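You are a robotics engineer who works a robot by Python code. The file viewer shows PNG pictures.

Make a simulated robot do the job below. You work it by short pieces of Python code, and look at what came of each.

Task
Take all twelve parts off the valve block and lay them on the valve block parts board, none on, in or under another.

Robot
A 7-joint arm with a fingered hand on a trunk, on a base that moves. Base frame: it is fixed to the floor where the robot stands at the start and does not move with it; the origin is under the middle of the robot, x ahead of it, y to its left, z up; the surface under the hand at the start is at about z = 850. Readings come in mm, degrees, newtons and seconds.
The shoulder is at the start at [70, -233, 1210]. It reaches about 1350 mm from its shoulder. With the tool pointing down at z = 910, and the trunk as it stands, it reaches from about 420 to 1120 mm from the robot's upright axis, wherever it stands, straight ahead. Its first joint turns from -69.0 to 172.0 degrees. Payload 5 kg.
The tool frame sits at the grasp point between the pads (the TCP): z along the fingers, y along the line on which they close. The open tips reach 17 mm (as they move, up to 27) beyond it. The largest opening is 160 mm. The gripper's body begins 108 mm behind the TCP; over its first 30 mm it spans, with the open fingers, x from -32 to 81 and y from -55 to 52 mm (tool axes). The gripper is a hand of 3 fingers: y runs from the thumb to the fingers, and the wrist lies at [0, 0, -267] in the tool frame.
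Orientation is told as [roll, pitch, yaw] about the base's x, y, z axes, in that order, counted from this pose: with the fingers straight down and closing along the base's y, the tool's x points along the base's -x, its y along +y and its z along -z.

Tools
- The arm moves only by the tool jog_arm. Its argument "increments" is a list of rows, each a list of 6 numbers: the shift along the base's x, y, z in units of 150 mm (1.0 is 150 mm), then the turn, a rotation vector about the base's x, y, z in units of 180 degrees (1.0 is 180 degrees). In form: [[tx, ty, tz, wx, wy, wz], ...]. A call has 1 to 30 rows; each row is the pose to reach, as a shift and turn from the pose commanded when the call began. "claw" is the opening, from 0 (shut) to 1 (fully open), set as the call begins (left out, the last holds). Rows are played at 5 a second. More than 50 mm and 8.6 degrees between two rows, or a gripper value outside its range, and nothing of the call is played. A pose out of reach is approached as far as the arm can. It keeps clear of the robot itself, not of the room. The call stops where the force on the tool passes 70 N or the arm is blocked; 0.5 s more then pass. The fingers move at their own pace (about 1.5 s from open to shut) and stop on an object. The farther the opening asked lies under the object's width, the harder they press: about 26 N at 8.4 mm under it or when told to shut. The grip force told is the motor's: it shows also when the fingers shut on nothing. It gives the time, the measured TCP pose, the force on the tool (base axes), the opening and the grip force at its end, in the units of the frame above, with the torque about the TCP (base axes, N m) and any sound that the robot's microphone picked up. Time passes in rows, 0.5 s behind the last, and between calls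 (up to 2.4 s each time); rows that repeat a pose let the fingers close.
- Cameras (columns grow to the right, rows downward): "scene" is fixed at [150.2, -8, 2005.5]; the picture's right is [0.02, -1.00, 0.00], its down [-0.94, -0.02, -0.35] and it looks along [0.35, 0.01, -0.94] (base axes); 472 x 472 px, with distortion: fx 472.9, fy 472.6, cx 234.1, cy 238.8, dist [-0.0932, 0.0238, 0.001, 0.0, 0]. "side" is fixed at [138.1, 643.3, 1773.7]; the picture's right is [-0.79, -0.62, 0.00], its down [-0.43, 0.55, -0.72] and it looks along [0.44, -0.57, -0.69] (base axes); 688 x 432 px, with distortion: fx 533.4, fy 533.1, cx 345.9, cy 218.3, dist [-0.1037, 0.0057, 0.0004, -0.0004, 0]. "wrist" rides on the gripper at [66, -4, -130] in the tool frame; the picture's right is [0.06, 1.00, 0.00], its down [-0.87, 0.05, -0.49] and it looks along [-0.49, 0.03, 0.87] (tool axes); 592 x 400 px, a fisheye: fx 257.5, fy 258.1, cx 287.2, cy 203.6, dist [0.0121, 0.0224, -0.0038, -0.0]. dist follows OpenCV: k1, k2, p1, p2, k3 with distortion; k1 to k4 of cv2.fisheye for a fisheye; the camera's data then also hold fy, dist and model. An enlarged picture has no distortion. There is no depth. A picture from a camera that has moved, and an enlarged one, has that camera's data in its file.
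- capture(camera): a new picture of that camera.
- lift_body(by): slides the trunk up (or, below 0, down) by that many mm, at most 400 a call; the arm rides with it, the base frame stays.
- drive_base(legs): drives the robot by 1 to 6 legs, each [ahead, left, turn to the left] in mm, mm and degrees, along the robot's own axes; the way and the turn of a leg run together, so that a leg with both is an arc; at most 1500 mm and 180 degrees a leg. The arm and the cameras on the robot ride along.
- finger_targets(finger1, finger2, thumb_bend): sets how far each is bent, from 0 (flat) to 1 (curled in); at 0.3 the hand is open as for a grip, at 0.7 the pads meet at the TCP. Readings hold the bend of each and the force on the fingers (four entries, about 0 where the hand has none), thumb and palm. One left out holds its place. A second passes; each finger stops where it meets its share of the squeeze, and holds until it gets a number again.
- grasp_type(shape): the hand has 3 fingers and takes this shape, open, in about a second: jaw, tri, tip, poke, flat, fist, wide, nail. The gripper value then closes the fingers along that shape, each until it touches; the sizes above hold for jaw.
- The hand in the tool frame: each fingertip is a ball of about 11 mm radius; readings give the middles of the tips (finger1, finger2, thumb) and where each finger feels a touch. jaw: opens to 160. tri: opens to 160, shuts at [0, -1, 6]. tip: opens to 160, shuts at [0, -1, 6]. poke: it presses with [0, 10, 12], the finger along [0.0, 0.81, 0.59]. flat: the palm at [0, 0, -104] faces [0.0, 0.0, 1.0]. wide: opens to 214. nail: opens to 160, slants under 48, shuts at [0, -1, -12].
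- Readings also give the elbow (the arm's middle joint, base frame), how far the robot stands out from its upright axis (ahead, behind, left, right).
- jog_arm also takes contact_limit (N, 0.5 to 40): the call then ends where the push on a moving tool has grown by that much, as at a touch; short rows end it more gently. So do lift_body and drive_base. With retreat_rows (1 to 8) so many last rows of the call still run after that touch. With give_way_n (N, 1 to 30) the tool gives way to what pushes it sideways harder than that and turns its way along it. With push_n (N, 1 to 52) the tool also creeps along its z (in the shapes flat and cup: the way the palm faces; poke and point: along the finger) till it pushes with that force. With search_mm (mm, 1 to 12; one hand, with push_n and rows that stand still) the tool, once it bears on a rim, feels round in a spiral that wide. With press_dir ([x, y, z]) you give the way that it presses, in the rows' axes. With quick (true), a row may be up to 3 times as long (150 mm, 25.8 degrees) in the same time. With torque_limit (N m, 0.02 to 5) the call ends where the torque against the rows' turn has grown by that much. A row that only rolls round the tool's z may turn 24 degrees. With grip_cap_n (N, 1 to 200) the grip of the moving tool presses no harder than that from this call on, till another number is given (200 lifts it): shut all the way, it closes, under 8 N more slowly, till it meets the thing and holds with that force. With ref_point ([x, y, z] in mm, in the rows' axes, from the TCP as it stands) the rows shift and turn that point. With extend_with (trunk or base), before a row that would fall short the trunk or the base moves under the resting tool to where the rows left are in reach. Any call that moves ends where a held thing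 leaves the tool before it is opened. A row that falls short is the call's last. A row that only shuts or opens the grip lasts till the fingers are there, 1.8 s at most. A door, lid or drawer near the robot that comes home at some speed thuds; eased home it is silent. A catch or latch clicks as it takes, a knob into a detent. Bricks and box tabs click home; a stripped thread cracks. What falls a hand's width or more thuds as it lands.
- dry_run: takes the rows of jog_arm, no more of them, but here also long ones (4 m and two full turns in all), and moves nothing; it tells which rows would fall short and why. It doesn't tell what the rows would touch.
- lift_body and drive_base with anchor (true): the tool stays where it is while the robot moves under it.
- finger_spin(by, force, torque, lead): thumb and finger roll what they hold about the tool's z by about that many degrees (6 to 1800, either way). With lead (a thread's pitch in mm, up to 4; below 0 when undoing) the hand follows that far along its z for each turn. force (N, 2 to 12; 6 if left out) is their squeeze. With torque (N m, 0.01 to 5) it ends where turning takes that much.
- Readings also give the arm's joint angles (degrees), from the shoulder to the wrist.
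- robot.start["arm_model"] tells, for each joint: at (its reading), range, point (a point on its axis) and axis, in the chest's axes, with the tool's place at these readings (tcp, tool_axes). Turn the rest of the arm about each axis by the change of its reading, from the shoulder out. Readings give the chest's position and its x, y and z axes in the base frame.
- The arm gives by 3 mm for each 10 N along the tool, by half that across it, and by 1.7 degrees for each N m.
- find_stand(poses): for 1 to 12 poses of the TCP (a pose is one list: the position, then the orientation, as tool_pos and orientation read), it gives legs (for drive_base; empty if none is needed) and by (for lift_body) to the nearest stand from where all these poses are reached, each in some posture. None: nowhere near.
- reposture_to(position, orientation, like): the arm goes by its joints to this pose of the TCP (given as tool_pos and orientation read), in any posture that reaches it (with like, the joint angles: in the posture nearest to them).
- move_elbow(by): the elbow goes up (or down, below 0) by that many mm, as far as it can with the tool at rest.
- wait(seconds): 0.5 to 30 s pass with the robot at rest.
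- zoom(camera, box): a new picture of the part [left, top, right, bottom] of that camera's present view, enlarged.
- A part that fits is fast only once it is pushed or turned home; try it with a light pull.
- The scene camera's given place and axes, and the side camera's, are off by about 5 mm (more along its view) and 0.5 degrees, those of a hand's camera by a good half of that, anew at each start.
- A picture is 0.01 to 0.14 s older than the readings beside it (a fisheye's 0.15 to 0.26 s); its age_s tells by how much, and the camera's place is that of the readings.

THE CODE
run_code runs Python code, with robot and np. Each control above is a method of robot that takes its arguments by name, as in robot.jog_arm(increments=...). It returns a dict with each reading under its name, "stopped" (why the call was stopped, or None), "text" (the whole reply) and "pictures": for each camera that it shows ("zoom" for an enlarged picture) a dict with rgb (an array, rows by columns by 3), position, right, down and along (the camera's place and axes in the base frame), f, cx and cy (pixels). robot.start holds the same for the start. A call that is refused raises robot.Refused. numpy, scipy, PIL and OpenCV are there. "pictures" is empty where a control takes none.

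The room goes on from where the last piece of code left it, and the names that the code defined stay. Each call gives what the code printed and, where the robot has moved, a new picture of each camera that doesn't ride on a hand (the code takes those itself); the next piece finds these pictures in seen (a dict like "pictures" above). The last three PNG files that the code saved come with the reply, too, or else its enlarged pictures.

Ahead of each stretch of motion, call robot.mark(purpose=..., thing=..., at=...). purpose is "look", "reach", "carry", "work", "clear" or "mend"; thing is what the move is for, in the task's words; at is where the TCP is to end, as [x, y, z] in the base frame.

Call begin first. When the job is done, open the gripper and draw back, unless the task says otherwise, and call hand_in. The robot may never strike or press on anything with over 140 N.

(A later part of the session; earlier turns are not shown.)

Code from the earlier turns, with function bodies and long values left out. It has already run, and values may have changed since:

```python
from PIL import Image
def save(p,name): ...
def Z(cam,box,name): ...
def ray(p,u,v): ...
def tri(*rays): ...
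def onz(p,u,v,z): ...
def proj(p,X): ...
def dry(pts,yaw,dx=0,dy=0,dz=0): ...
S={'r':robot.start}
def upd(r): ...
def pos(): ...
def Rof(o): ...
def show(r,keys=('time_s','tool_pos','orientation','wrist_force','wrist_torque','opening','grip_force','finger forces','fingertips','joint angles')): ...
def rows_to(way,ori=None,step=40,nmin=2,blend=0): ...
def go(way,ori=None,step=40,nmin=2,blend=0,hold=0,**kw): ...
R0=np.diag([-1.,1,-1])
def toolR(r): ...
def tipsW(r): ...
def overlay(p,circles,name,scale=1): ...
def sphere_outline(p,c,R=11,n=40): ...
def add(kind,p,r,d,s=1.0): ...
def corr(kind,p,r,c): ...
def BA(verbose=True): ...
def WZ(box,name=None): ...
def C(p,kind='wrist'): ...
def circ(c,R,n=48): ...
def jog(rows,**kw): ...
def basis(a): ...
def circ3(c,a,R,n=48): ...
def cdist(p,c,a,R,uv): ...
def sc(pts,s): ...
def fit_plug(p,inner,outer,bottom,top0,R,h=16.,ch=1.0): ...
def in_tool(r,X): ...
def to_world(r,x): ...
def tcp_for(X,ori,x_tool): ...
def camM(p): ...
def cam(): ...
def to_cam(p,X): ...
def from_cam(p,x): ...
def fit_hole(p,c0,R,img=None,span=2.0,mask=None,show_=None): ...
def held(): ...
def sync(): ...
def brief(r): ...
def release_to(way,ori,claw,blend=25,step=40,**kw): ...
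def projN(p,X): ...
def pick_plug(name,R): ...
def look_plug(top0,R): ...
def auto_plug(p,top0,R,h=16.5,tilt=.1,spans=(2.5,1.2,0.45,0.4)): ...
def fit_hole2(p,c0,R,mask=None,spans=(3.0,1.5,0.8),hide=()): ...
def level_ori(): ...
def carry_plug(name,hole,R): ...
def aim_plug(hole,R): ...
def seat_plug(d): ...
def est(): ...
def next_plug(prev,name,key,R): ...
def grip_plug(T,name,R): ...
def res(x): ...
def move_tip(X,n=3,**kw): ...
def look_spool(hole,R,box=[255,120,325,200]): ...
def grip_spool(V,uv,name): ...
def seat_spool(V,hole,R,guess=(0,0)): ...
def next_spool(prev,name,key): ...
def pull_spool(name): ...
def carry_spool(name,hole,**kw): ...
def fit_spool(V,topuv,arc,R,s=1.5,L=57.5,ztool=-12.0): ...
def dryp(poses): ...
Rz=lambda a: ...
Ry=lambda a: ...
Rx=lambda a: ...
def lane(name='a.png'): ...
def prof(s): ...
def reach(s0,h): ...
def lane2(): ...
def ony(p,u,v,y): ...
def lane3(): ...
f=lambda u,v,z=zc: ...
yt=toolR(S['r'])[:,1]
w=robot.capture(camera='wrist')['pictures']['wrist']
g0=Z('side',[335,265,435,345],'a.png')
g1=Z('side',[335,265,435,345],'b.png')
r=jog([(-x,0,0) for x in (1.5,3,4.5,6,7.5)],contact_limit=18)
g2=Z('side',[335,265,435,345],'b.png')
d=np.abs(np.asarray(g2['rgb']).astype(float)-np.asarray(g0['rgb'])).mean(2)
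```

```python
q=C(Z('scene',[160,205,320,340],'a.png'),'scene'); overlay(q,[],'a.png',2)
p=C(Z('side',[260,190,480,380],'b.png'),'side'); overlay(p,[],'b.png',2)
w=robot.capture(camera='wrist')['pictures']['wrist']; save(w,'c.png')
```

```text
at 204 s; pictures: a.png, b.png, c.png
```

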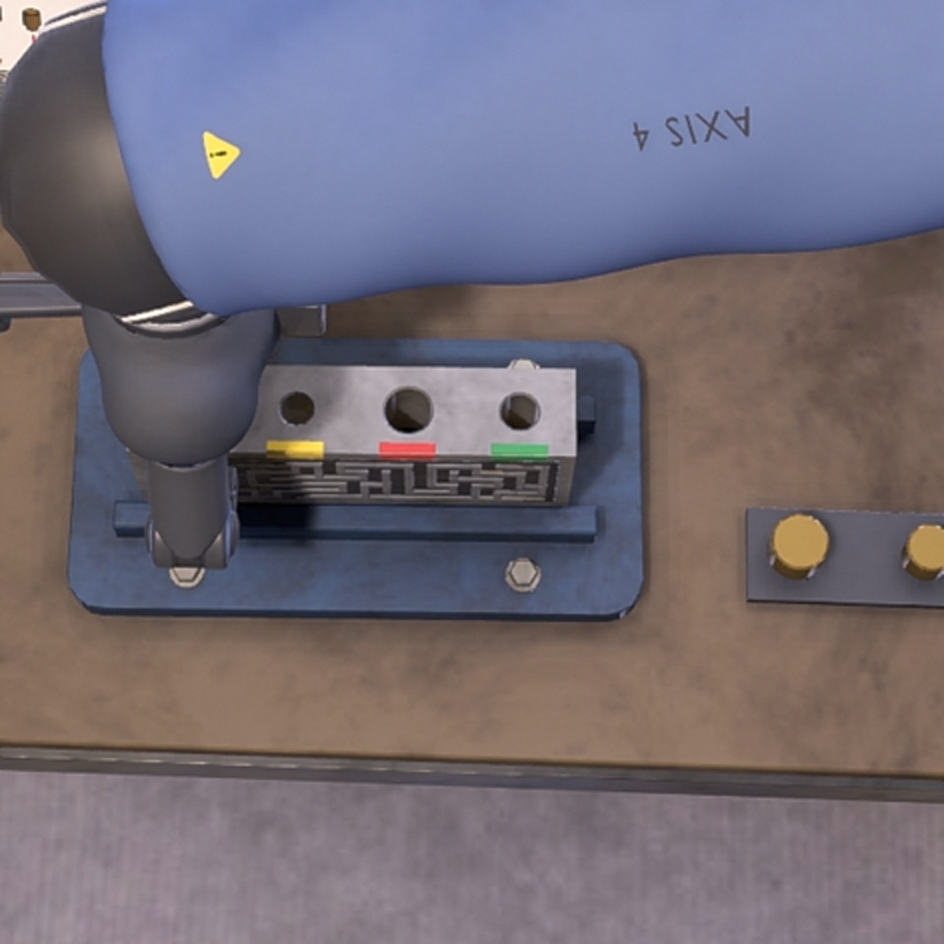

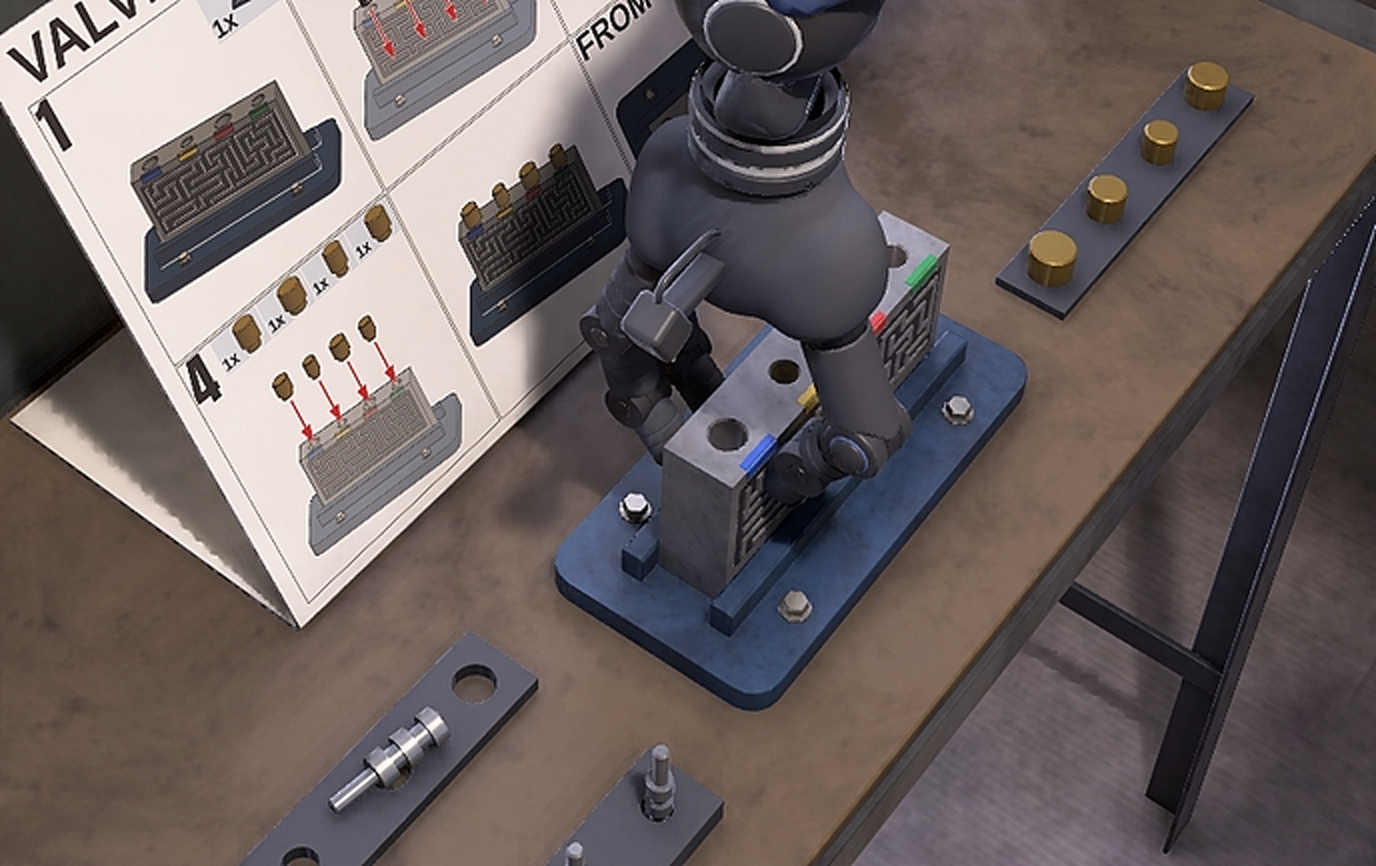

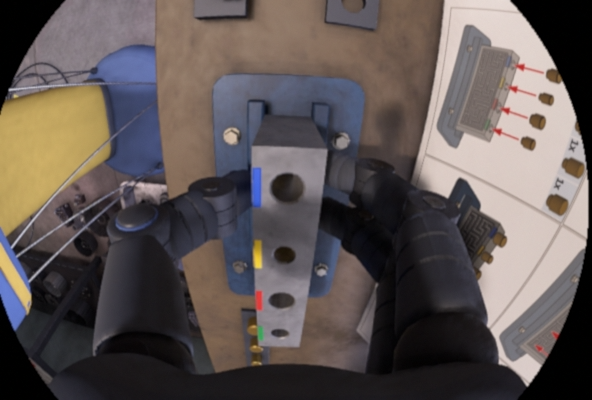

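```python
import time
from PIL import Image
a=robot.capture(camera='scene'); b=robot.capture(camera='side'); c=robot.capture(camera='wrist')
for n,x in (('scene',a),('side',b),('wrist',c)):
    im=Image.fromarray(x['pictures'][n]['rgb']); im=im.resize((im.width*2,im.height*2),Image.LANCZOS); im.save(f'/tmp/{n}_now.png')
print(S['r']['text'])
```

```text
time_s: 204.0
tool_pos: [485.5, 88.0, 948.7]
orientation: [0.3, 0.0, -90.2]
wrist_force: [6.6, 0.7, -16.5]
wrist_torque: [0.0, 0.02, 0.16]
opening: 30.8
grip_force: 25.7
shape: jaw
bend: [0.62, 0.62, 0.62]
finger forces: [11.4, 13.3, 0.0, 0.0, 18.7, 0.0]
fingertips: [[14.8, 26.3, 7.1], [-14.7, 25.2, 7.8], [0.4, -26.4, 4.0]]
touch: [[14.7, 18.4, 7.7], [-16.1, 19.1, 6.3], [0.1, -17.1, 4.5]]
joint angles: [131.8, 5.0, -126.1, 118.0, -44.4, 23.1, -160.7]
elbow: [392.7, -253.0, 1565.8]
joints allow a turn about the tool's z of: [340.0, -10.0]
trunk travel left (down, up): [-602.0, 338.0]
robot x, y, heading: [-114.3, -1.1, -0.0]
stands out: [674.0, 280.0, 280.0, 351.0]
chest position: [-105.4, -2.9, 1211.6]
chest axes: [[1.0, 0.0001, -0.0059], [-0.0001, 1.0, 0.0013], [0.0059, -0.0013, 1.0]]
at 204 s; pictures: scene_now.png, side_now.png, wrist_now.png
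```

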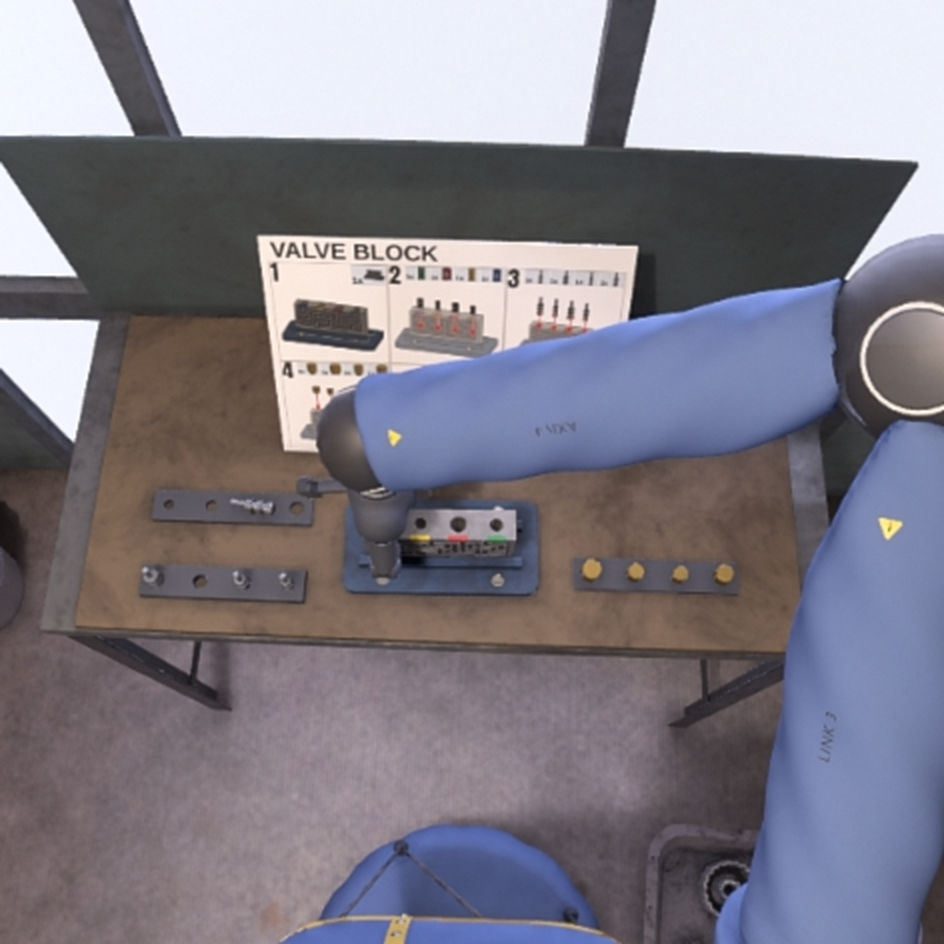

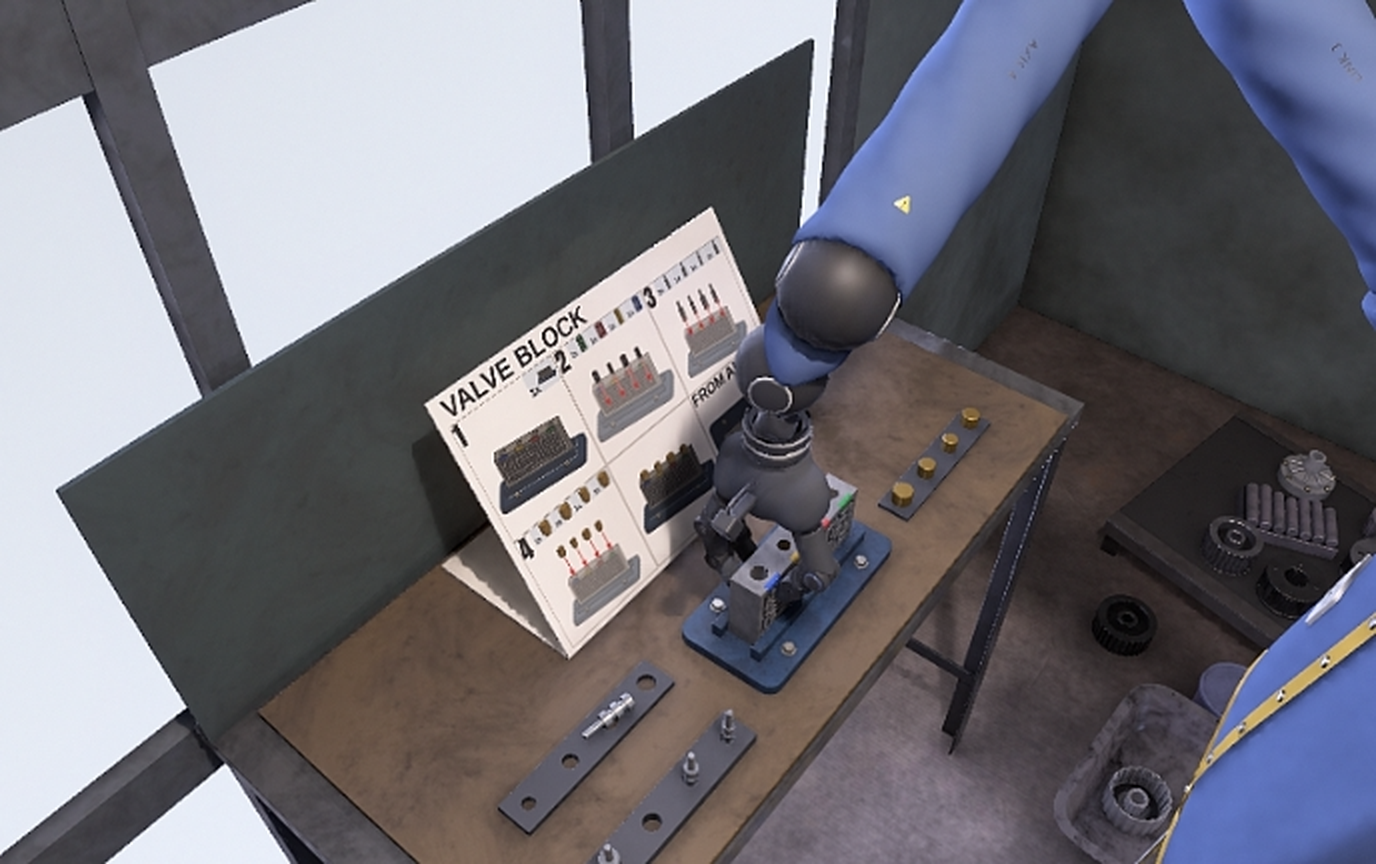

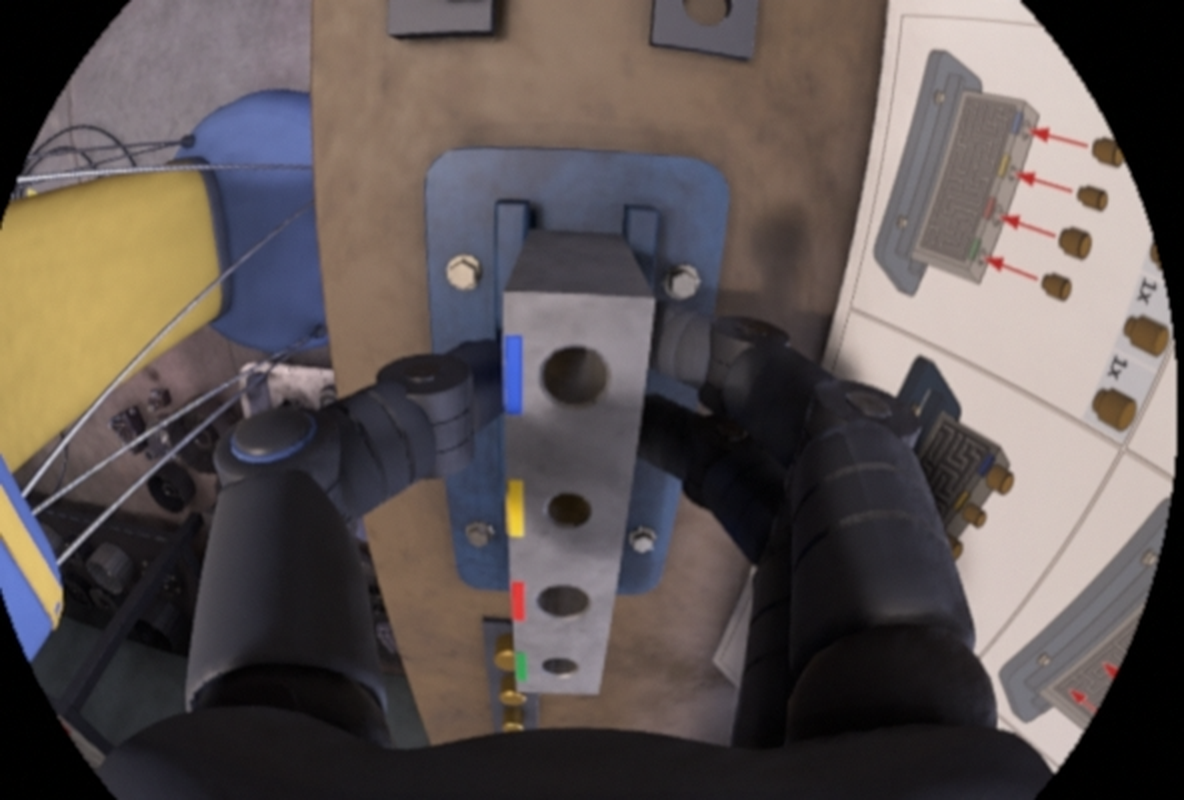

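```python
print(robot.start['arm_model'])
w1=C(WZ([130,20,330,220]));save(w1,'/tmp/w1.png')
w2=C(WZ([290,20,490,220]));save(w2,'/tmp/w2.png')
w3=C(WZ([160,200,360,400]));save(w3,'/tmp/w3.png')
print(w1['rgb'].shape, w1['position'])
```

```text
{'at': [140.28, 31.3, -114.14, 106.14, -83.7, 41.09, 67.88], 'range': [[-66.0, 170.0], [-23.0, 147.0], [-147.0, 147.0], [2.0, 144.0], [-84.0, 84.0], [-115.0, 115.0], [-172.0, 172.0]], 'point': [[65.3, -141.1, 1.3], [65.3, -229.1, 1.6], [156.8, -316.2, 113.0], [393.7, -490.2, 376.8], [607.2, -121.9, 365.8], [665.1, -145.7, 295.3], [665.5, -146.0, 240.3]], 'axis': [[0.0, -1.0, 0.0034], [0.7717, -0.0022, -0.636], [0.5434, -0.5173, 0.6611], [-0.569, 0.352, 0.7431], [0.6935, -0.2801, 0.6637], [0.3767, 0.9263, -0.0027], [0.007, -0.0058, -1.0]], 'slides': [False, False, False, False, False, False, False], 'tcp': [667.0, -147.2, 28.6], 'tool_axes': [[-1.0, 0.0001, -0.007], [0.0002, 1.0, -0.0058], [0.007, -0.0058, -1.0]]}
(592, 592, 3) [ 482.851  156.206 1080.284]
at 204 s; pictures: w1.png, w2.png, w3.png
```

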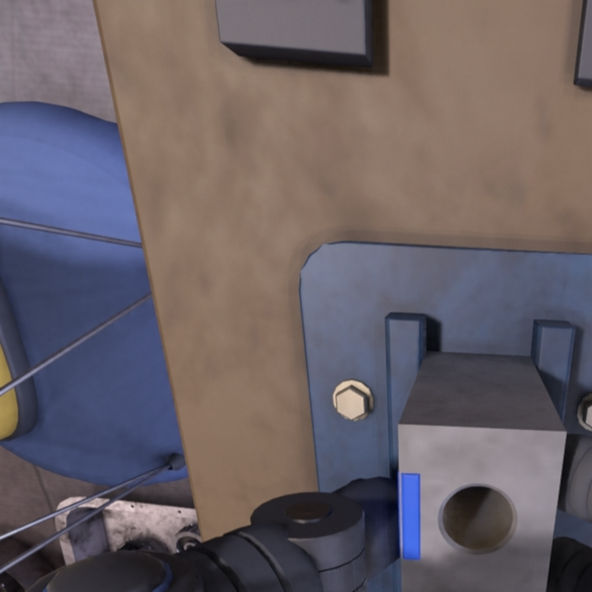

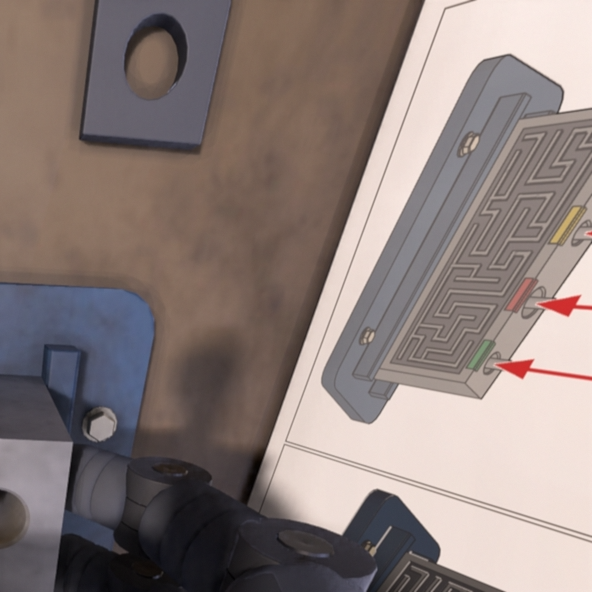

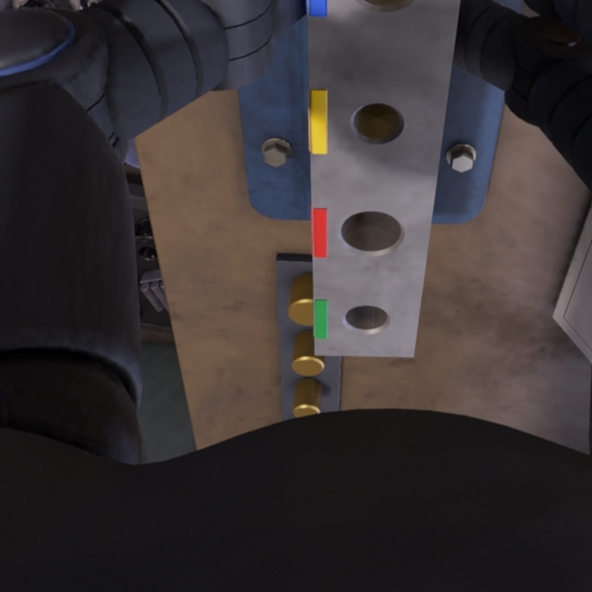

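```python
TZ=863.3
np.set_printoptions(precision=1,suppress=True)
print('table edge',[onz(w1,*u,TZ) for u in ((94,2),(142,245),(199,540))],[onz(w3,*u,TZ) for u in ((136,140),(196,448))])
print('plate front top',[onz(w1,*u,TZ+14) for u in ((300,280),(317,490))],[onz(w3,*u,TZ+14) for u in ((238,92),(248,195))])
print('plate rear top',[onz(w2,*u,TZ+14) for u in ((155,322),(134,455))],[onz(w3,*u,TZ+14) for u in ((504,92),(485,200))])
print('plate left top',[onz(w1,*u,TZ+14) for u in ((335,243),(590,254))],'right',[onz(w3,*u,TZ+14) for u in ((280,219),(460,222))])
print('sign',[onz(w2,*u,TZ) for u in ((423,2),(340,238),(247,502))],[onz(w3,*u,TZ) for u in ((590,205),(554,316))])
print('block top',[onz(w1,*u,963.2) for u in ((399,425),(565,431))],[onz(w3,*u,963.2) for u in ((315,355),(414,357))])
print('rails',[onz(w1,*u,889) for u in ((386,315),(426,315),(534,320),(575,321))])
q=C(Z('scene',[150,230,290,370],'/tmp/q.png'),'scene')
p=C(Z('side',[320,230,520,430],'/tmp/p.png'),'side')
```

```text
table edge [array([373. , 208. , 863.3]), array([372.1, 147.1, 863.3]), array([369.8,  33.3, 863.3])] [array([371.1, -49. , 863.3]), array([ 366.7, -368.6,  863.3])]
plate front top [array([428.1, 140.3, 877.3]), array([427.3,  66. , 877.3])] [array([428.3,  -4.9, 877.3]), array([428.6, -70.3, 877.3])]
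plate rear top [array([547.1, 142.6, 877.3]), array([549.4,  90. , 877.3])] [array([547.8,   0.7, 877.3]), array([549.1, -68.7, 877.3])]
plate left top [array([440.2, 151.6, 877.3]), array([521.7, 153. , 877.3])] right [array([444.1, -87.3, 877.3]), array([538.3, -85.6, 877.3])]
sign [array([616.2, 237.4, 863.3]), array([615.5, 174.3, 863.3]), array([614.2,  64.5, 863.3])] [array([612.3, -85.6, 863.3]), array([ 613.1, -187.5,  863.3])]
block top [array([469.5, 120.1, 963.2]), array([505.1, 120.6, 963.2])] [array([470.6, -56. , 963.2]), array([506.8, -55.9, 963.2])]
rails [array([457.4, 132.6, 889. ]), array([470. , 133.3, 889. ]), array([504.5, 133.7, 889. ]), array([517.6, 134.1, 889. ])]
at 204 s; pictures: q.png, p.png
```

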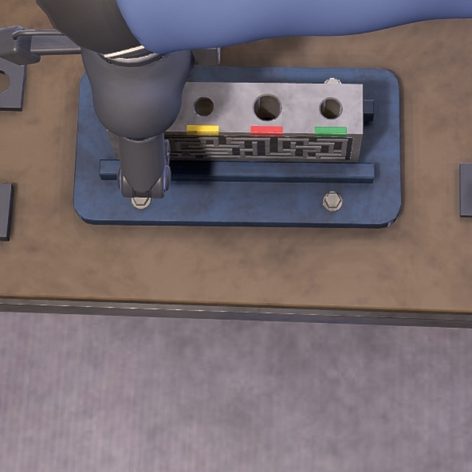

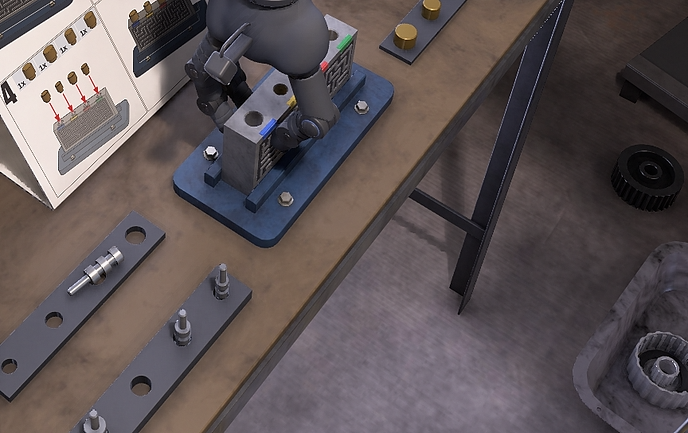

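```python
q2=C(Z('scene',[200,290,260,350],'/tmp/q2.png'),'scene')
p2=C(Z('side',[410,300,490,380],'/tmp/p2.png'),'side')
print(q2['rgb'].shape,p2['rgb'].shape)
def onx(p,u,v,x):
    o,d=ray(p,u,v); return o+d*(x-o[0])/d[0]
pts=[np.array([370.8,y,z]) for y in range(-150,200,10) for z in (TZ,TZ-10,TZ-30,TZ-50)]
overlay(q2,[(pts,(255,0,0))],'/tmp/q2.png',2); overlay(p2,[(pts,(255,0,0))],'/tmp/p2.png',2)
AM=robot.start['arm_model']
from scipy.spatial.transform import Rotation as Rot
def FK(qj,chest=None,all_=False):
    Rr=np.eye(3); t=np.zeros(3); pts=[]
    for i in range(7):
        a=np.array(AM['axis'][i]);a/=np.linalg.norm(a); p_=np.array(AM['point'][i])
        pts.append(Rr@p_+t)
        Ri=Rot.from_rotvec(a*np.radians(qj[i]-AM['at'][i])).as_matrix()
        t=Rr@(p_-Ri@p_)+t; Rr=Rr@Ri
    P=Rr@np.array(AM['tcp'])+t; A=Rr@np.array(AM['tool_axes']).T
    c_=np.array(chest if chest is not None else S['r']['chest position'])
    return (P+c_,A,np.array(pts)+c_) if all_ else (P+c_,A)
print(FK(S['r']['joint angles'],all_=True))
```

```text
(472, 472, 3) (433, 688, 3)
(array([485.4,  90. , 955.3]), array([[ 0.,  1.,  0.],
       [ 1., -0., -0.],
       [-0.,  0., -1.]]), array([[ -40.1, -144. , 1212.9],
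       [ -40.1, -232. , 1213.2],
       [  84.5, -246.3, 1325.6],
       [ 392.3, -249.4, 1573.1],
       [ 444.7,   79.8, 1308.1],
       [ 481.1,   91.4, 1221.9],
       [ 482. ,   91.1, 1166.9]]))
at 204 s; pictures: q2.png, p2.png
```

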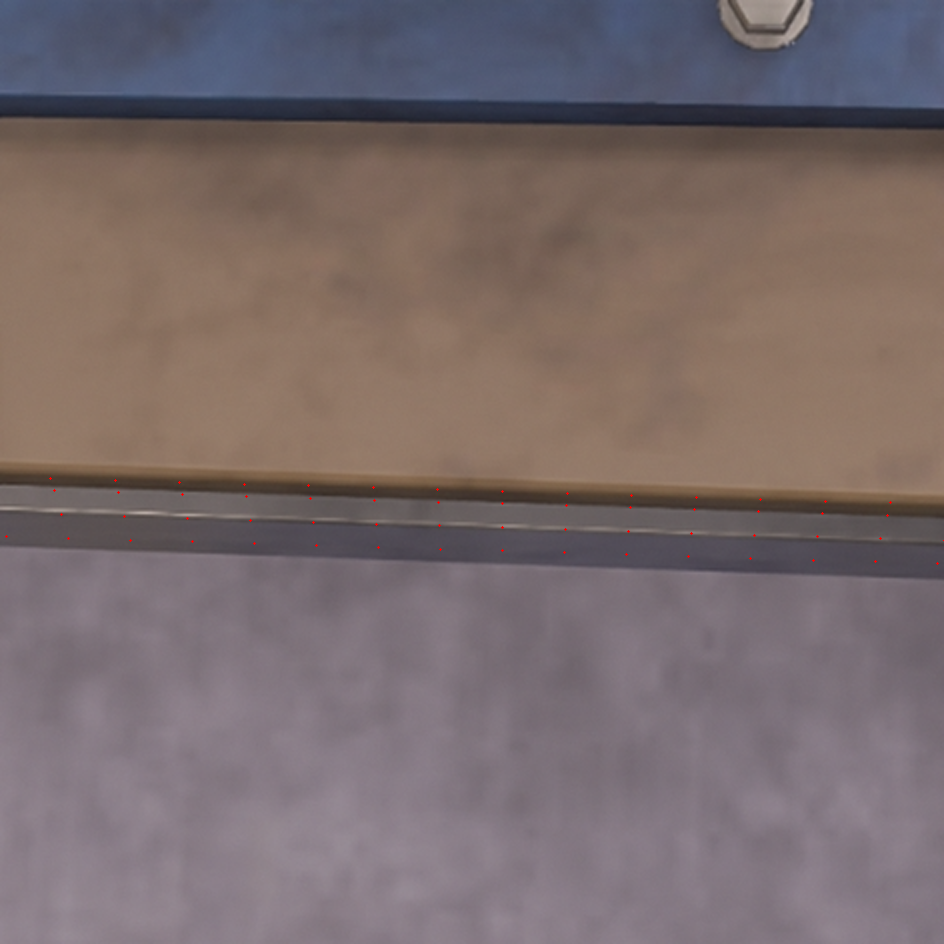

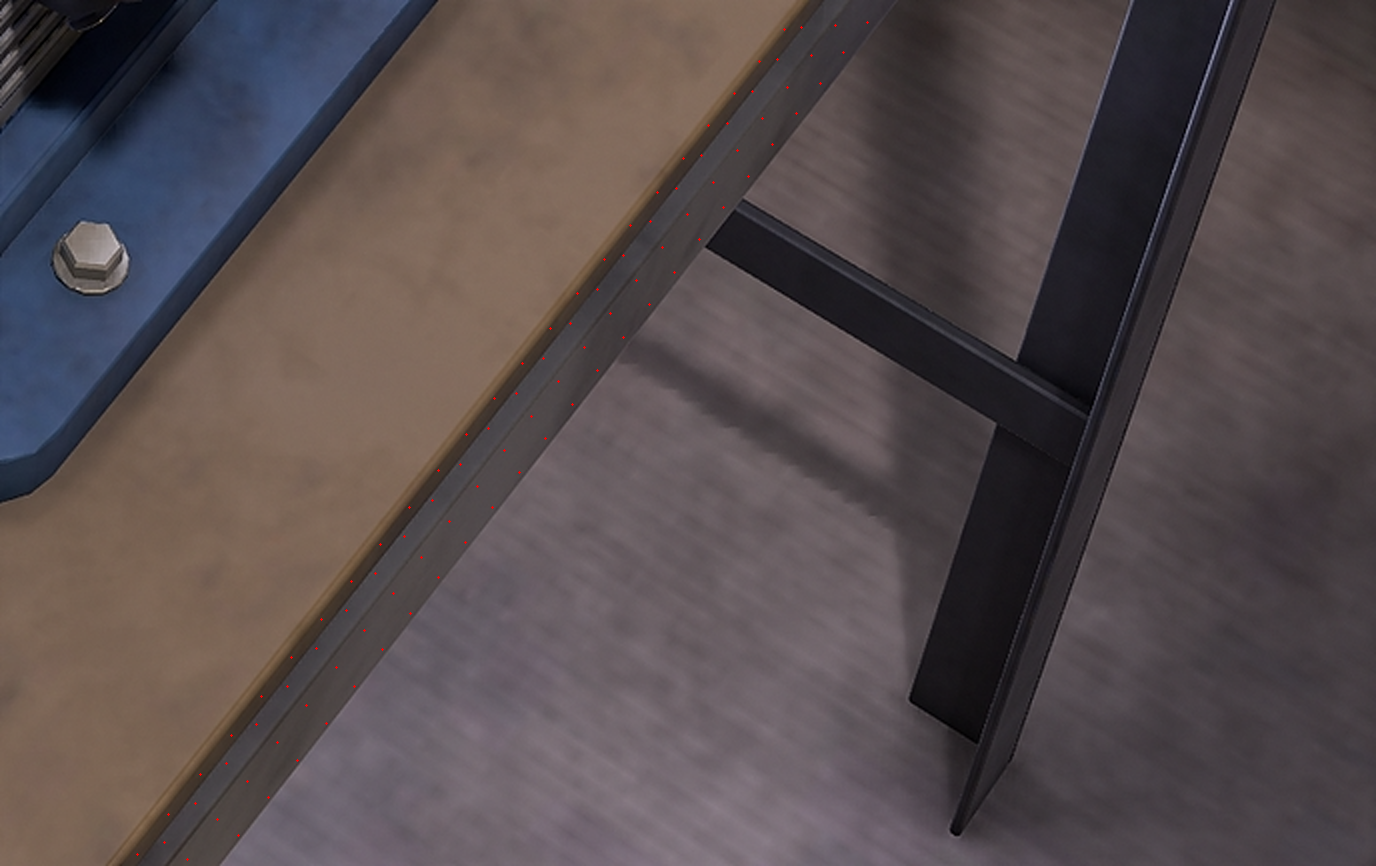

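```python
from scipy.optimize import least_squares
RNG=np.array(AM['range'])
def toolA(ori): return Rof(ori).as_matrix()@R0
def IK(P,A,chest,q0,wn=0.02,qref=None):
    qref=q0 if qref is None else qref
    def res(qj):
        P_,A_=FK(qj,chest)
        return np.r_[P_-P, 200*Rot.from_matrix(A_@A.T).as_rotvec(), wn*(qj-qref)]
    s=least_squares(res,np.clip(q0,RNG[:,0]+1,RNG[:,1]-1),bounds=(RNG[:,0],RNG[:,1]))
    return s.x,np.linalg.norm(s.fun[:6])
PV=np.array([458,31.5,TZ])
def rollpose(th,al,side=+1,pv=PV,rg=103,h=7):
    t=np.radians(th); g=pv+np.array([-rg*np.cos(t)+h*np.sin(t),0,rg*np.sin(t)+h*np.cos(t)])
    ori=(al-90,0,90) if side>0 else (90-al,0,-90)
    A=toolA(ori); return g-A[:,2]*6,ori
seq=[(0,8),(30,32),(60,56),(90,80),(112,100)]
for side in (1,-1):
    print(side,robot.find_stand(poses=[[float(v) for v in list(rollpose(t,a,side)[0])+list(rollpose(t,a,side)[1])] for t,a in seq])['text'])
qn=np.array(S['r']['joint angles'])
for side in (1,-1):
  for bx in (-200,-300,-400):
    for dz in (-150,0,150):
        ch=np.array([bx+9,-3,1211+dz]); q0=qn.copy(); q0[6]=17 if side>0 else -160
        out=[]
        for t,a in seq[::-1]:
            P,o=rollpose(t,a,side); q0,e=IK(P,toolA(o),ch,q0); out.append((q0.round(),e))
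        print(side,bx,dz,'err',[round(e,1) for _,e in out],out[0][0],out[-1][0])
```

```text
1 legs: [[-225.0, 0.0, 0.0]]
by: 0.0
-1 legs: [[-75.0, 0.0, 0.0]]
by: 100.0
1 -200 -150 err [np.float64(0.0), np.float64(0.0), np.float64(0.0), np.float64(22.1), np.float64(78.5)] [ 140.    7. -133.   99.  -48.   54.   -1.] [ 141.  -23. -121.  144.  -84.  -23.   80.]
1 -200 0 err [np.float64(0.0), np.float64(0.0), np.float64(0.0), np.float64(12.3), np.float64(104.7)] [ 129.    7. -134.  102.  -45.   41.    2.] [ 123.  -23. -135.  143.  -84.  -44.   81.]
1 -200 150 err [np.float64(0.0), np.float64(0.0), np.float64(0.0), np.float64(32.5), np.float64(119.1)] [ 117.    5. -138.  100.  -41.   30.    2.] [ 103.  -23. -147.  131.  -84.  -56.   77.]
1 -300 -150 err [np.float64(0.0), np.float64(0.0), np.float64(0.0), np.float64(0.0), np.float64(45.0)] [ 137.    0. -143.   84.  -43.   61.   -7.] [ 137.  -23. -135.  141.  -84.  -42.   80.]
1 -300 0 err [np.float64(0.0), np.float64(0.0), np.float64(0.0), np.float64(0.0), np.float64(72.8)] [ 126.    2. -141.   87.  -43.   48.   -5.] [ 120.  -23. -144.  134.  -84.  -51.   78.]
1 -300 150 err [np.float64(0.0), np.float64(0.0), np.float64(0.0), np.float64(0.0), np.float64(91.3)] [ 115.    1. -142.   86.  -40.   39.   -5.] [ 102.  -20. -147.  122.  -84.  -55.   70.]
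1 -400 -150 err [np.float64(0.0), np.float64(0.0), np.float64(0.0), np.float64(0.0), np.float64(17.9)] [ 128.   -6. -147.   63.  -56.   69.  -25.] [ 132.  -23. -145.  130.  -84.  -50.   77.]
1 -400 0 err [np.float64(0.0), np.float64(0.0), np.float64(0.0), np.float64(0.0), np.float64(45.8)] [ 121.   -4. -147.   69.  -44.   58.  -14.] [ 116.  -21. -147.  122.  -84.  -53.   71.]
1 -400 150 err [np.float64(0.0), np.float64(0.0), np.float64(0.0), np.float64(0.0), np.float64(0.0)] [ 110.   -4. -147.   67.  -42.   49.  -13.] [  75.   15. -123.  110.  -51. -108.   -8.]
-1 -200 -150 err [np.float64(0.0), np.float64(0.0), np.float64(0.0), np.float64(22.1), np.float64(78.5)] [ 146.    2. -144.  101.  -29.   57. -172.] [ 141.  -23. -121.  144.  -84.  -23. -100.]
-1 -200 0 err [np.float64(0.0), np.float64(0.0), np.float64(0.0), np.float64(12.3), np.float64(104.7)] [ 134.    2. -144.  103.  -30.   43. -172.] [ 123.  -23. -135.  143.  -84.  -44.  -99.]
-1 -200 150 err [np.float64(0.0), np.float64(0.0), np.float64(0.0), np.float64(32.5), np.float64(119.1)] [ 122.   -1. -147.  101.  -28.   33. -172.] [ 103.  -23. -147.  131.  -84.  -56. -103.]
-1 -300 -150 err [np.float64(22.0), np.float64(0.0), np.float64(0.0), np.float64(0.0), np.float64(45.0)] [ 140.    1. -147.   89.  -28.   59. -172.] [ 137.  -23. -135.  141.  -84.  -42. -100.]
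-1 -300 0 err [np.float64(20.3), np.float64(0.0), np.float64(0.0), np.float64(0.0), np.float64(72.8)] [ 130.   -0. -147.   91.  -29.   48. -172.] [ 120.  -23. -144.  134.  -84.  -51. -102.]
-1 -300 150 err [np.float64(25.5), np.float64(0.0), np.float64(0.0), np.float64(0.0), np.float64(91.3)] [ 118.   -1. -147.   89.  -31.   37. -172.] [ 102.  -20. -147.  122.  -84.  -55. -110.]
-1 -400 -150 err [np.float64(49.2), np.float64(18.4), np.float64(0.0), np.float64(0.0), np.float64(17.9)] [ 133.    1. -147.   76.  -28.   61. -172.] [ 132.  -23. -145.  130.  -84.  -50. -103.]
-1 -400 0 err [np.float64(47.4), np.float64(14.7), np.float64(0.0), np.float64(0.0), np.float64(45.8)] [ 124.    0. -147.   78.  -30.   50. -172.] [ 116.  -21. -147.  122.  -84.  -53. -109.]
-1 -400 150 err [np.float64(51.6), np.float64(17.9), np.float64(0.0), np.float64(0.0), np.float64(6.0)] [ 114.   -1. -147.   77.  -31.   40. -172.] [  61.   18. -104.  107.  -84. -115. -172.]
at 204 s; pictures: scene, side
```

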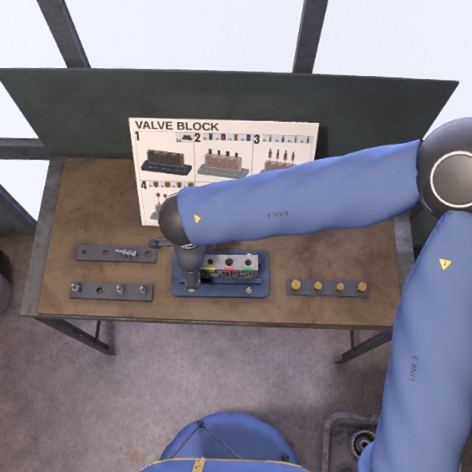

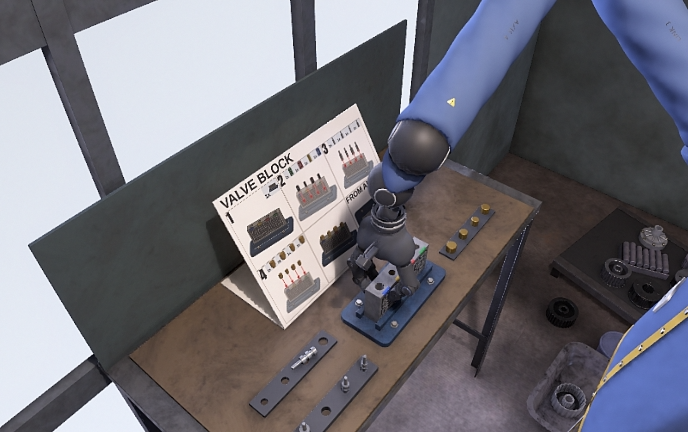

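```python
AX=[np.array(a)/np.linalg.norm(a) for a in AM['axis']]; PTS_=[np.array(p_) for p_ in AM['point']]
def rodr(a,t):
    K=np.array([[0,-a[2],a[1]],[a[2],0,-a[0]],[-a[1],a[0],0]]); return np.eye(3)+np.sin(t)*K+(1-np.cos(t))*K@K
TA=np.array(AM['tool_axes']).T; TC=np.array(AM['tcp'])
def FKJ(qj):
    Rr=np.eye(3); t=np.zeros(3); pts=[];axs=[]
    for i in range(7):
        pts.append(Rr@PTS_[i]+t); axs.append(Rr@AX[i])
        Ri=rodr(AX[i],np.radians(qj[i]-AM['at'][i])); t=Rr@(PTS_[i]-Ri@PTS_[i])+t; Rr=Rr@Ri
    P=Rr@TC+t; pts=np.array(pts); axs=np.array(axs)
    J=np.vstack([np.cross(axs,P-pts).T,200*axs.T])*np.pi/180
    return P,Rr@TA,J,pts
def IKm(P,A,q0,it=40,gain=3.0):
    qj=np.array(q0,float)
    for k in range(it):
        P_,A_,J,_=FKJ(qj); e=np.r_[P-P_,200*Rot.from_matrix(A@A_.T).as_rotvec()]
        Jp=J.T@np.linalg.inv(J@J.T+0.01*np.eye(6)); N=np.eye(7)-Jp@J
        lo=qj-RNG[:,0]; hi=RNG[:,1]-qj; w=np.r_[np.exp(-np.clip(lo,-60,None)/6),np.exp(-np.clip(hi,-60,None)/6)]; w/=w.sum()
        g=w[:7]-w[7:]
        d=Jp@e+(gain*N@g if k<it-4 else 0); m=np.abs(d).max(); qj+=d*min(1,10/max(m,1e-9))
    P_,A_,J,pts=FKJ(qj); e=np.linalg.norm(np.r_[P-P_,200*Rot.from_matrix(A@A_.T).as_rotvec()])
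    return qj,e,min((qj-RNG[:,0]).min(),(RNG[:,1]-qj).min()),pts
seq2=[(112,100),(90,80),(60,56),(45,44),(30,32),(15,20),(0,8)]
t0=time.time()
for side in (1,):
  for bx in (-250,-350,-450):
   for by in (0,150,300):
    for dz in (-450,-300,-150,0):
        ch=np.array([bx+9,by-3,1211+dz]); q0=qn.copy(); q0[6]=17 if side>0 else -160
        out=[]
        for t,a in seq2:
            P,o=rollpose(t,a,side); q0,e,m,pts=IKm(P-ch,toolA(o),q0); out.append((q0.round(),e,m,pts[3]+ch))
        print(side,bx,by,dz,'maxerr %.0f'%max(o_[1] for o_ in out),'marg',[int(o_[2]) for o_ in out],out[0][0],out[-1][0],out[-1][3].round())
print(time.time()-t0)
```

```text
1 -250 0 -450 maxerr 0 marg [-7, 12, 11, 11, 9, 4, -1] [ 155.   -9. -155.   71.  -50.   93.  -23.] [ 167.   -4. -116.  145.  -79.  -23.   59.] [ -35. -157. 1302.]
1 -250 0 -300 maxerr 0 marg [12, 21, 18, 12, 3, -2, -6] [ 144.    2. -134.   81.  -67.   69.  -23.] [ 158.  -30. -125.  149.  -86.  -30.   92.] [  18.   73. 1344.]
1 -250 0 -150 maxerr 0 marg [19, 25, 14, 6, 0, -5, -22] [ 133.    8. -128.   90.  -63.   52.  -13.] [ 132.  -46. -140.  145. -104.  -30.  117.] [ 124.  186. 1290.]
1 -250 0 0 maxerr 0 marg [21, 25, 13, 6, 0, -17, -28] [ 121.   10. -125.   93.  -61.   39.  -10.] [ 104.  -51. -162.  134. -111.  -31.  126.] [ 164.  214. 1258.]
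1 -250 150 -450 maxerr 0 marg [-17, 10, 9, 9, 5, -4, -12] [ 157.   -4. -164.   76.  -56.   91.  -40.] [ 165.   13. -123.  156.  -81.  -34.   52.] [ -16. -178. 1294.]
1 -250 150 -300 maxerr 0 marg [8, 17, 15, 4, -5, -12, -18] [ 146.   12. -139.   86.  -73.   64.  -35.] [ 145.  -41. -157.  163. -100.  -51.  131.] [  89.  298. 1232.]
1 -250 150 -150 maxerr 0 marg [15, 21, 7, -2, -9, -14, -36] [ 135.   19. -132.   95.  -67.   49.  -23.] [ 103.  -50. -183.  158. -120.  -37.  161.] [ 186.  346. 1110.]
1 -250 150 0 maxerr 0 marg [18, 22, 5, -1, -5, -32, -42] [ 122.   22. -128.   99.  -65.   35.  -19.] [  83.  -45. -190.  143. -125.  -33.  157.] [ 221.  308. 1130.]
1 -250 300 -450 maxerr 0 marg [-29, 6, 5, 6, 4, -6, -14] [ 157.   -1. -177.   77.  -60.   91.  -56.] [ 161.   52. -121.  159.  -81.  -39.   16.] [ -37. -352. 1111.]
1 -250 300 -300 maxerr 0 marg [1, 11, 12, 2, -7, -15, -28] [ 147.   20. -145.   86.  -80.   61.  -51.] [ 158.    6. -175.  161.  -29.  -84.   22.] [  67.   13. 1417.]
1 -250 300 -150 maxerr 0 marg [9, 15, 5, -3, -11, -24, -13] [ 137.   29. -137.   96.  -74.   46.  -37.] [ 126.   34. -161.  156.  -35. -106.   -3.] [ 226. -238. 1312.]
1 -250 300 0 maxerr 0 marg [14, 18, 3, -3, -7, -6, -4] [ 124.   34. -133.   99.  -70.   33.  -32.] [  92.   45. -141.  145.  -61. -119.    5.] [ 239. -313. 1202.]
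1 -350 0 -450 maxerr 0 marg [-18, 9, 15, 15, 14, 12, 8] [ 146.  -13. -165.   54.  -34.  100.  -14.] [ 160.   -1. -125.  136.  -73.  -33.   46.] [ -67. -191. 1284.]
1 -350 0 -300 maxerr 0 marg [-3, 20, 22, 21, 13, 7, 1] [ 139.   -9. -151.   64.  -60.   81.  -31.] [ 151.  -21. -135.  139.  -80.  -41.   75.] [  -6.   -2. 1349.]
1 -350 0 -150 maxerr 0 marg [12, 23, 24, 17, 10, 5, -13] [ 128.    0. -135.   71.  -67.   59.  -27.] [ 131.  -36. -148.  135.  -95.  -43.  100.] [  77.  118. 1327.]
1 -350 0 0 maxerr 0 marg [17, 24, 23, 17, 11, -5, -19] [ 117.    4. -130.   75.  -65.   45.  -22.] [ 108.  -43. -163.  125. -104.  -43.  112.] [ 120.  159. 1300.]
1 -350 150 -450 maxerr 0 marg [-26, 8, 13, 14, 14, 6, 0] [ 148.   -8. -173.   61.  -39.   98.  -30.] [ 157.   20. -129.  144.  -74.  -43.   33.] [ -49. -246. 1251.]
1 -350 150 -300 maxerr 0 marg [-6, 16, 19, 15, 6, 0, -4] [ 140.    1. -153.   68.  -70.   76.  -46.] [ 147.  -14. -151.  148.  -85.  -58.   84.] [  43.   77. 1348.]
1 -350 150 -150 maxerr 0 marg [10, 20, 19, 10, 3, 0, -28] [ 130.   12. -137.   77.  -71.   54.  -36.] [ 117.  -39. -176.  144. -110.  -54.  135.] [ 130.  271. 1230.]
1 -350 150 0 maxerr 0 marg [15, 22, 18, 10, 6, -19, -37] [ 119.   16. -132.   81.  -67.   41.  -30.] [  95.  -37. -185.  132. -119.  -49.  142.] [ 174.  257. 1212.]
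1 -350 300 -450 maxerr 0 marg [-36, 3, 11, 11, 12, 4, -2] [ 147.   -4. -184.   62.  -41.   98.  -43.] [ 151.   56. -121.  146.  -69.  -47.   -5.] [ -91. -376. 1055.]
1 -350 300 -300 maxerr 0 marg [-13, 12, 16, 14, 4, -2, -5] [ 141.    8. -160.   68.  -75.   74.  -61.] [ 138.   50. -134.  150.  -67.  -71.    4.] [   0. -343. 1181.]
1 -350 300 -150 maxerr 0 marg [5, 16, 18, 8, 1, -2, -1] [ 131.   21. -141.   77.  -76.   51.  -49.] [ 107.   51. -124.  146.  -78.  -93.    9.] [  90. -350. 1154.]
1 -350 300 0 maxerr 0 marg [12, 18, 16, 8, 4, 4, 4] [ 120.   26. -135.   81.  -71.   39.  -42.] [  44.   59.  -97.  135.   80.  -45. -160.] [ -54. -393.  979.]
1 -450 0 -450 maxerr 0 marg [-24, -10, 18, 19, 19, 18, 15] [ 129.  -14. -171.   25.  -13.  113.    4.] [ 151.    4. -128.  125.  -68.  -39.   31.] [ -88. -243. 1246.]
1 -450 0 -300 maxerr 0 marg [-19, 14, 23, 23, 22, 18, 8] [ 130.  -14. -167.   45.  -36.   95.  -17.] [ 143.  -10. -138.  128.  -75.  -48.   54.] [ -21. -109. 1332.]
1 -450 0 -150 maxerr 0 marg [-8, 20, 24, 23, 20, 12, -2] [ 123.  -11. -156.   50.  -56.   78.  -30.] [ 128.  -24. -149.  124.  -87.  -52.   78.] [  44.   12. 1347.]
1 -450 0 0 maxerr 0 marg [4, 22, 24, 22, 16, 3, -13] [ 113.   -7. -142.   51.  -66.   60.  -35.] [ 109.  -30. -160.  114.  -97.  -54.   93.] [  88.   64. 1332.]
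1 -450 150 -450 maxerr 0 marg [-32, -10, 18, 19, 19, 17, 11] [ 134.   -8. -179.   38.  -21.  108.  -15.] [ 147.   28. -126.  133.  -67.  -48.   12.] [ -80. -314. 1182.]
1 -450 150 -300 maxerr 0 marg [-24, 13, 21, 22, 18, 11, 8] [ 133.   -7. -171.   52.  -44.   91.  -32.] [ 138.   13. -139.  135.  -76.  -62.   39.] [  13. -185. 1306.]
1 -450 150 -150 maxerr 0 marg [-7, 18, 23, 22, 15, 11, -14] [ 125.   -1. -154.   55.  -66.   71.  -45.] [ 124.  -16. -162.  131.  -96.  -66.   93.] [  90.   85. 1331.]
1 -450 150 0 maxerr 0 marg [7, 21, 24, 23, 18, 17, 17] [ 114.    6. -139.   58.  -70.   52.  -44.] [  94.   28. -127.  124.  -59.  -97.    2.] [ 133. -322. 1230.]
1 -450 300 -450 maxerr 0 marg [-40, -15, 16, 16, 18, 16, 9] [ 135.   -3. -188.   39.  -23.  107.  -27.] [ 139.   57. -117.  134.  -57.  -50.  -23.] [-143. -384. 1006.]
1 -450 300 -300 maxerr 0 marg [-31, 10, 18, 20, 17, 9, 6] [ 133.   -1. -179.   53.  -47.   91.  -45.] [ 121.   62. -119.  138.  -32.  -66.  -47.] [-117. -413. 1048.]
1 -450 300 -150 maxerr 0 marg [-11, 15, 21, 21, 13, 9, 9] [ 125.    7. -159.   56.  -69.   69.  -57.] [  90.   61. -123.  134.   56.  -65. -126.] [ -72. -406. 1047.]
1 -450 300 0 maxerr 0 marg [4, 19, 24, 21, 16, 14, 16] [ 114.   15. -142.   59.  -72.   50.  -54.] [  61.   57. -107.  125.   67.  -52. -140.] [ -87. -385. 1044.]
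7.866600275039673
at 204 s; pictures: none, as the robot has not moved
```

```python
b0=np.array([-114.3,-1.1,0])
def trystand(bx,by,dz,side=1,a0=8,a1=100):
    sh=b0-np.array([bx,by,dz]); L=[]
    if side>0:
        L+=[(np.array([400,31,1030.])+0.3*sh,Rof((0,0,-30))),(np.array([350,31,1030.])+0.6*sh,Rof((0,0,30))),(np.array([320,31,1000.])+sh,Rof((-20,0,90)))]
    else: L+=[(np.array([320,31,1000.])+sh,Rof((20,0,-90)))]
    for a,P in ((45,[300,31,930]),(25,[300,31,890]),(a0,[305,31,875])):
        L.append((np.array(P)+sh,Rof((a-90,0,90) if side>0 else (90-a,0,-90))))
    for t in (0,15,30,45,60,75,90,100,112):
        P,o=rollpose(t,a0+(a1-a0)*t/112,side); L.append((P+sh,Rof(o)))
    for t in (90,60,30,15,0):
        P,o=rollpose(t,a0+(a1-a0)*t/112,side); L.append((P+sh,Rof(o)))
    try: return dryp(L)
    except Exception as e: return str(e)
for st in ((-340,0,0),(-400,0,0),(-450,0,0),(-450,150,0),(-400,100,100),(-400,0,150),(-400,0,-300)):
    print(st,trystand(*st)[:600]); print()
```

```text
(-340, 0, 0) would fall short: row 1, 2, 3, 5, 6, 7, 8, 9, 19, 20 (row 1: joint 3, 7 at its end (1 is at the shoulder); short by 67.0 mm and 41.0 degrees; another posture of the arm reaches the last pose; with extend_with the robot looks for a place from which the rows are in reach)
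fingertips at the last pose, as now bent (base frame): [[575.0, 15.0, 848.0], [575.0, 45.0, 848.0], [579.0, 30.0, 900.0]]

(-400, 0, 0) would fall short: row 1, 2, 3, 6, 7, 8, 20 (row 1: joint 3, 7 at its end (1 is at the shoulder); short by 66.0 mm and 41.0 degrees; another posture of the arm reaches the last pose; with extend_with the robot looks for a place from which the rows are in reach)
fingertips at the last pose, as now bent (base frame): [[635.0, 15.0, 848.0], [635.0, 45.0, 848.0], [639.0, 30.0, 900.0]]

(-450, 0, 0) would fall short: row 1, 2, 3, 6, 7, 8, 20 (row 1: joint 3, 7 at its end (1 is at the shoulder); short by 68.0 mm and 42.0 degrees; another posture of the arm reaches the last pose; with extend_with the robot looks for a place from which the rows are in reach)
fingertips at the last pose, as now bent (base frame): [[685.0, 15.0, 848.0], [685.0, 45.0, 848.0], [689.0, 30.0, 900.0]]

(-450, 150, 0) would fall short: row 1, 2, 3, 6, 7, 8 (row 1: joint 3, 7 at its end (1 is at the shoulder); short by 92.0 mm and 43.0 degrees; another posture of the arm reaches the last pose; with extend_with the robot looks for a place from which the rows are in reach)
fingertips at the last pose, as now bent (base frame): [[685.0, -135.0, 848.0], [685.0, -105.0, 848.0], [689.0, -120.0, 900.0]]

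(-400, 100, 100) would fall short: row 1, 2, 3, 5, 6, 7, 8, 9, 19, 20 (row 1: joint 3, 7 at its end (1 is at the shoulder); short by 70.0 mm and 42.0 degrees; another posture of the arm reaches the last pose; with extend_with the robot looks for a place from which the rows are in reach)
fingertips at the last pose, as now bent (base frame): [[635.0, -85.0, 748.0], [635.0, -55.0, 748.0], [639.0, -70.0, 800.0]]

(-400, 0, 150) would fall short: row 1, 2, 3, 5, 6, 7, 8, 9, 19, 20 (row 1: joint 3, 7 at its end (1 is at the shoulder); short by 46.0 mm and 41.0 degrees; another posture of the arm reaches the last pose; with extend_with the robot looks for a place from which the rows are in reach)
fingertips at the last pose, as now bent (base frame): [[635.0, 15.0, 698.0], [635.0, 45.0, 698.0], [639.0, 30.0, 750.0]]

(-400, 0, -300) would fall short: row 1, 2, 3, 15 (row 1: joint 3, 7 at its end (1 is at the shoulder); short by 120.0 mm and 41.0 degrees; another posture of the arm reaches the last pose; with extend_with the robot looks for a place from which the rows are in reach)
fingertips at the last pose, as now bent (base frame): [[635.0, 15.0, 1148.0], [635.0, 45.0, 1148.0], [639.0, 30.0, 1200.0]]
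at 204 s; pictures: scene, side
```

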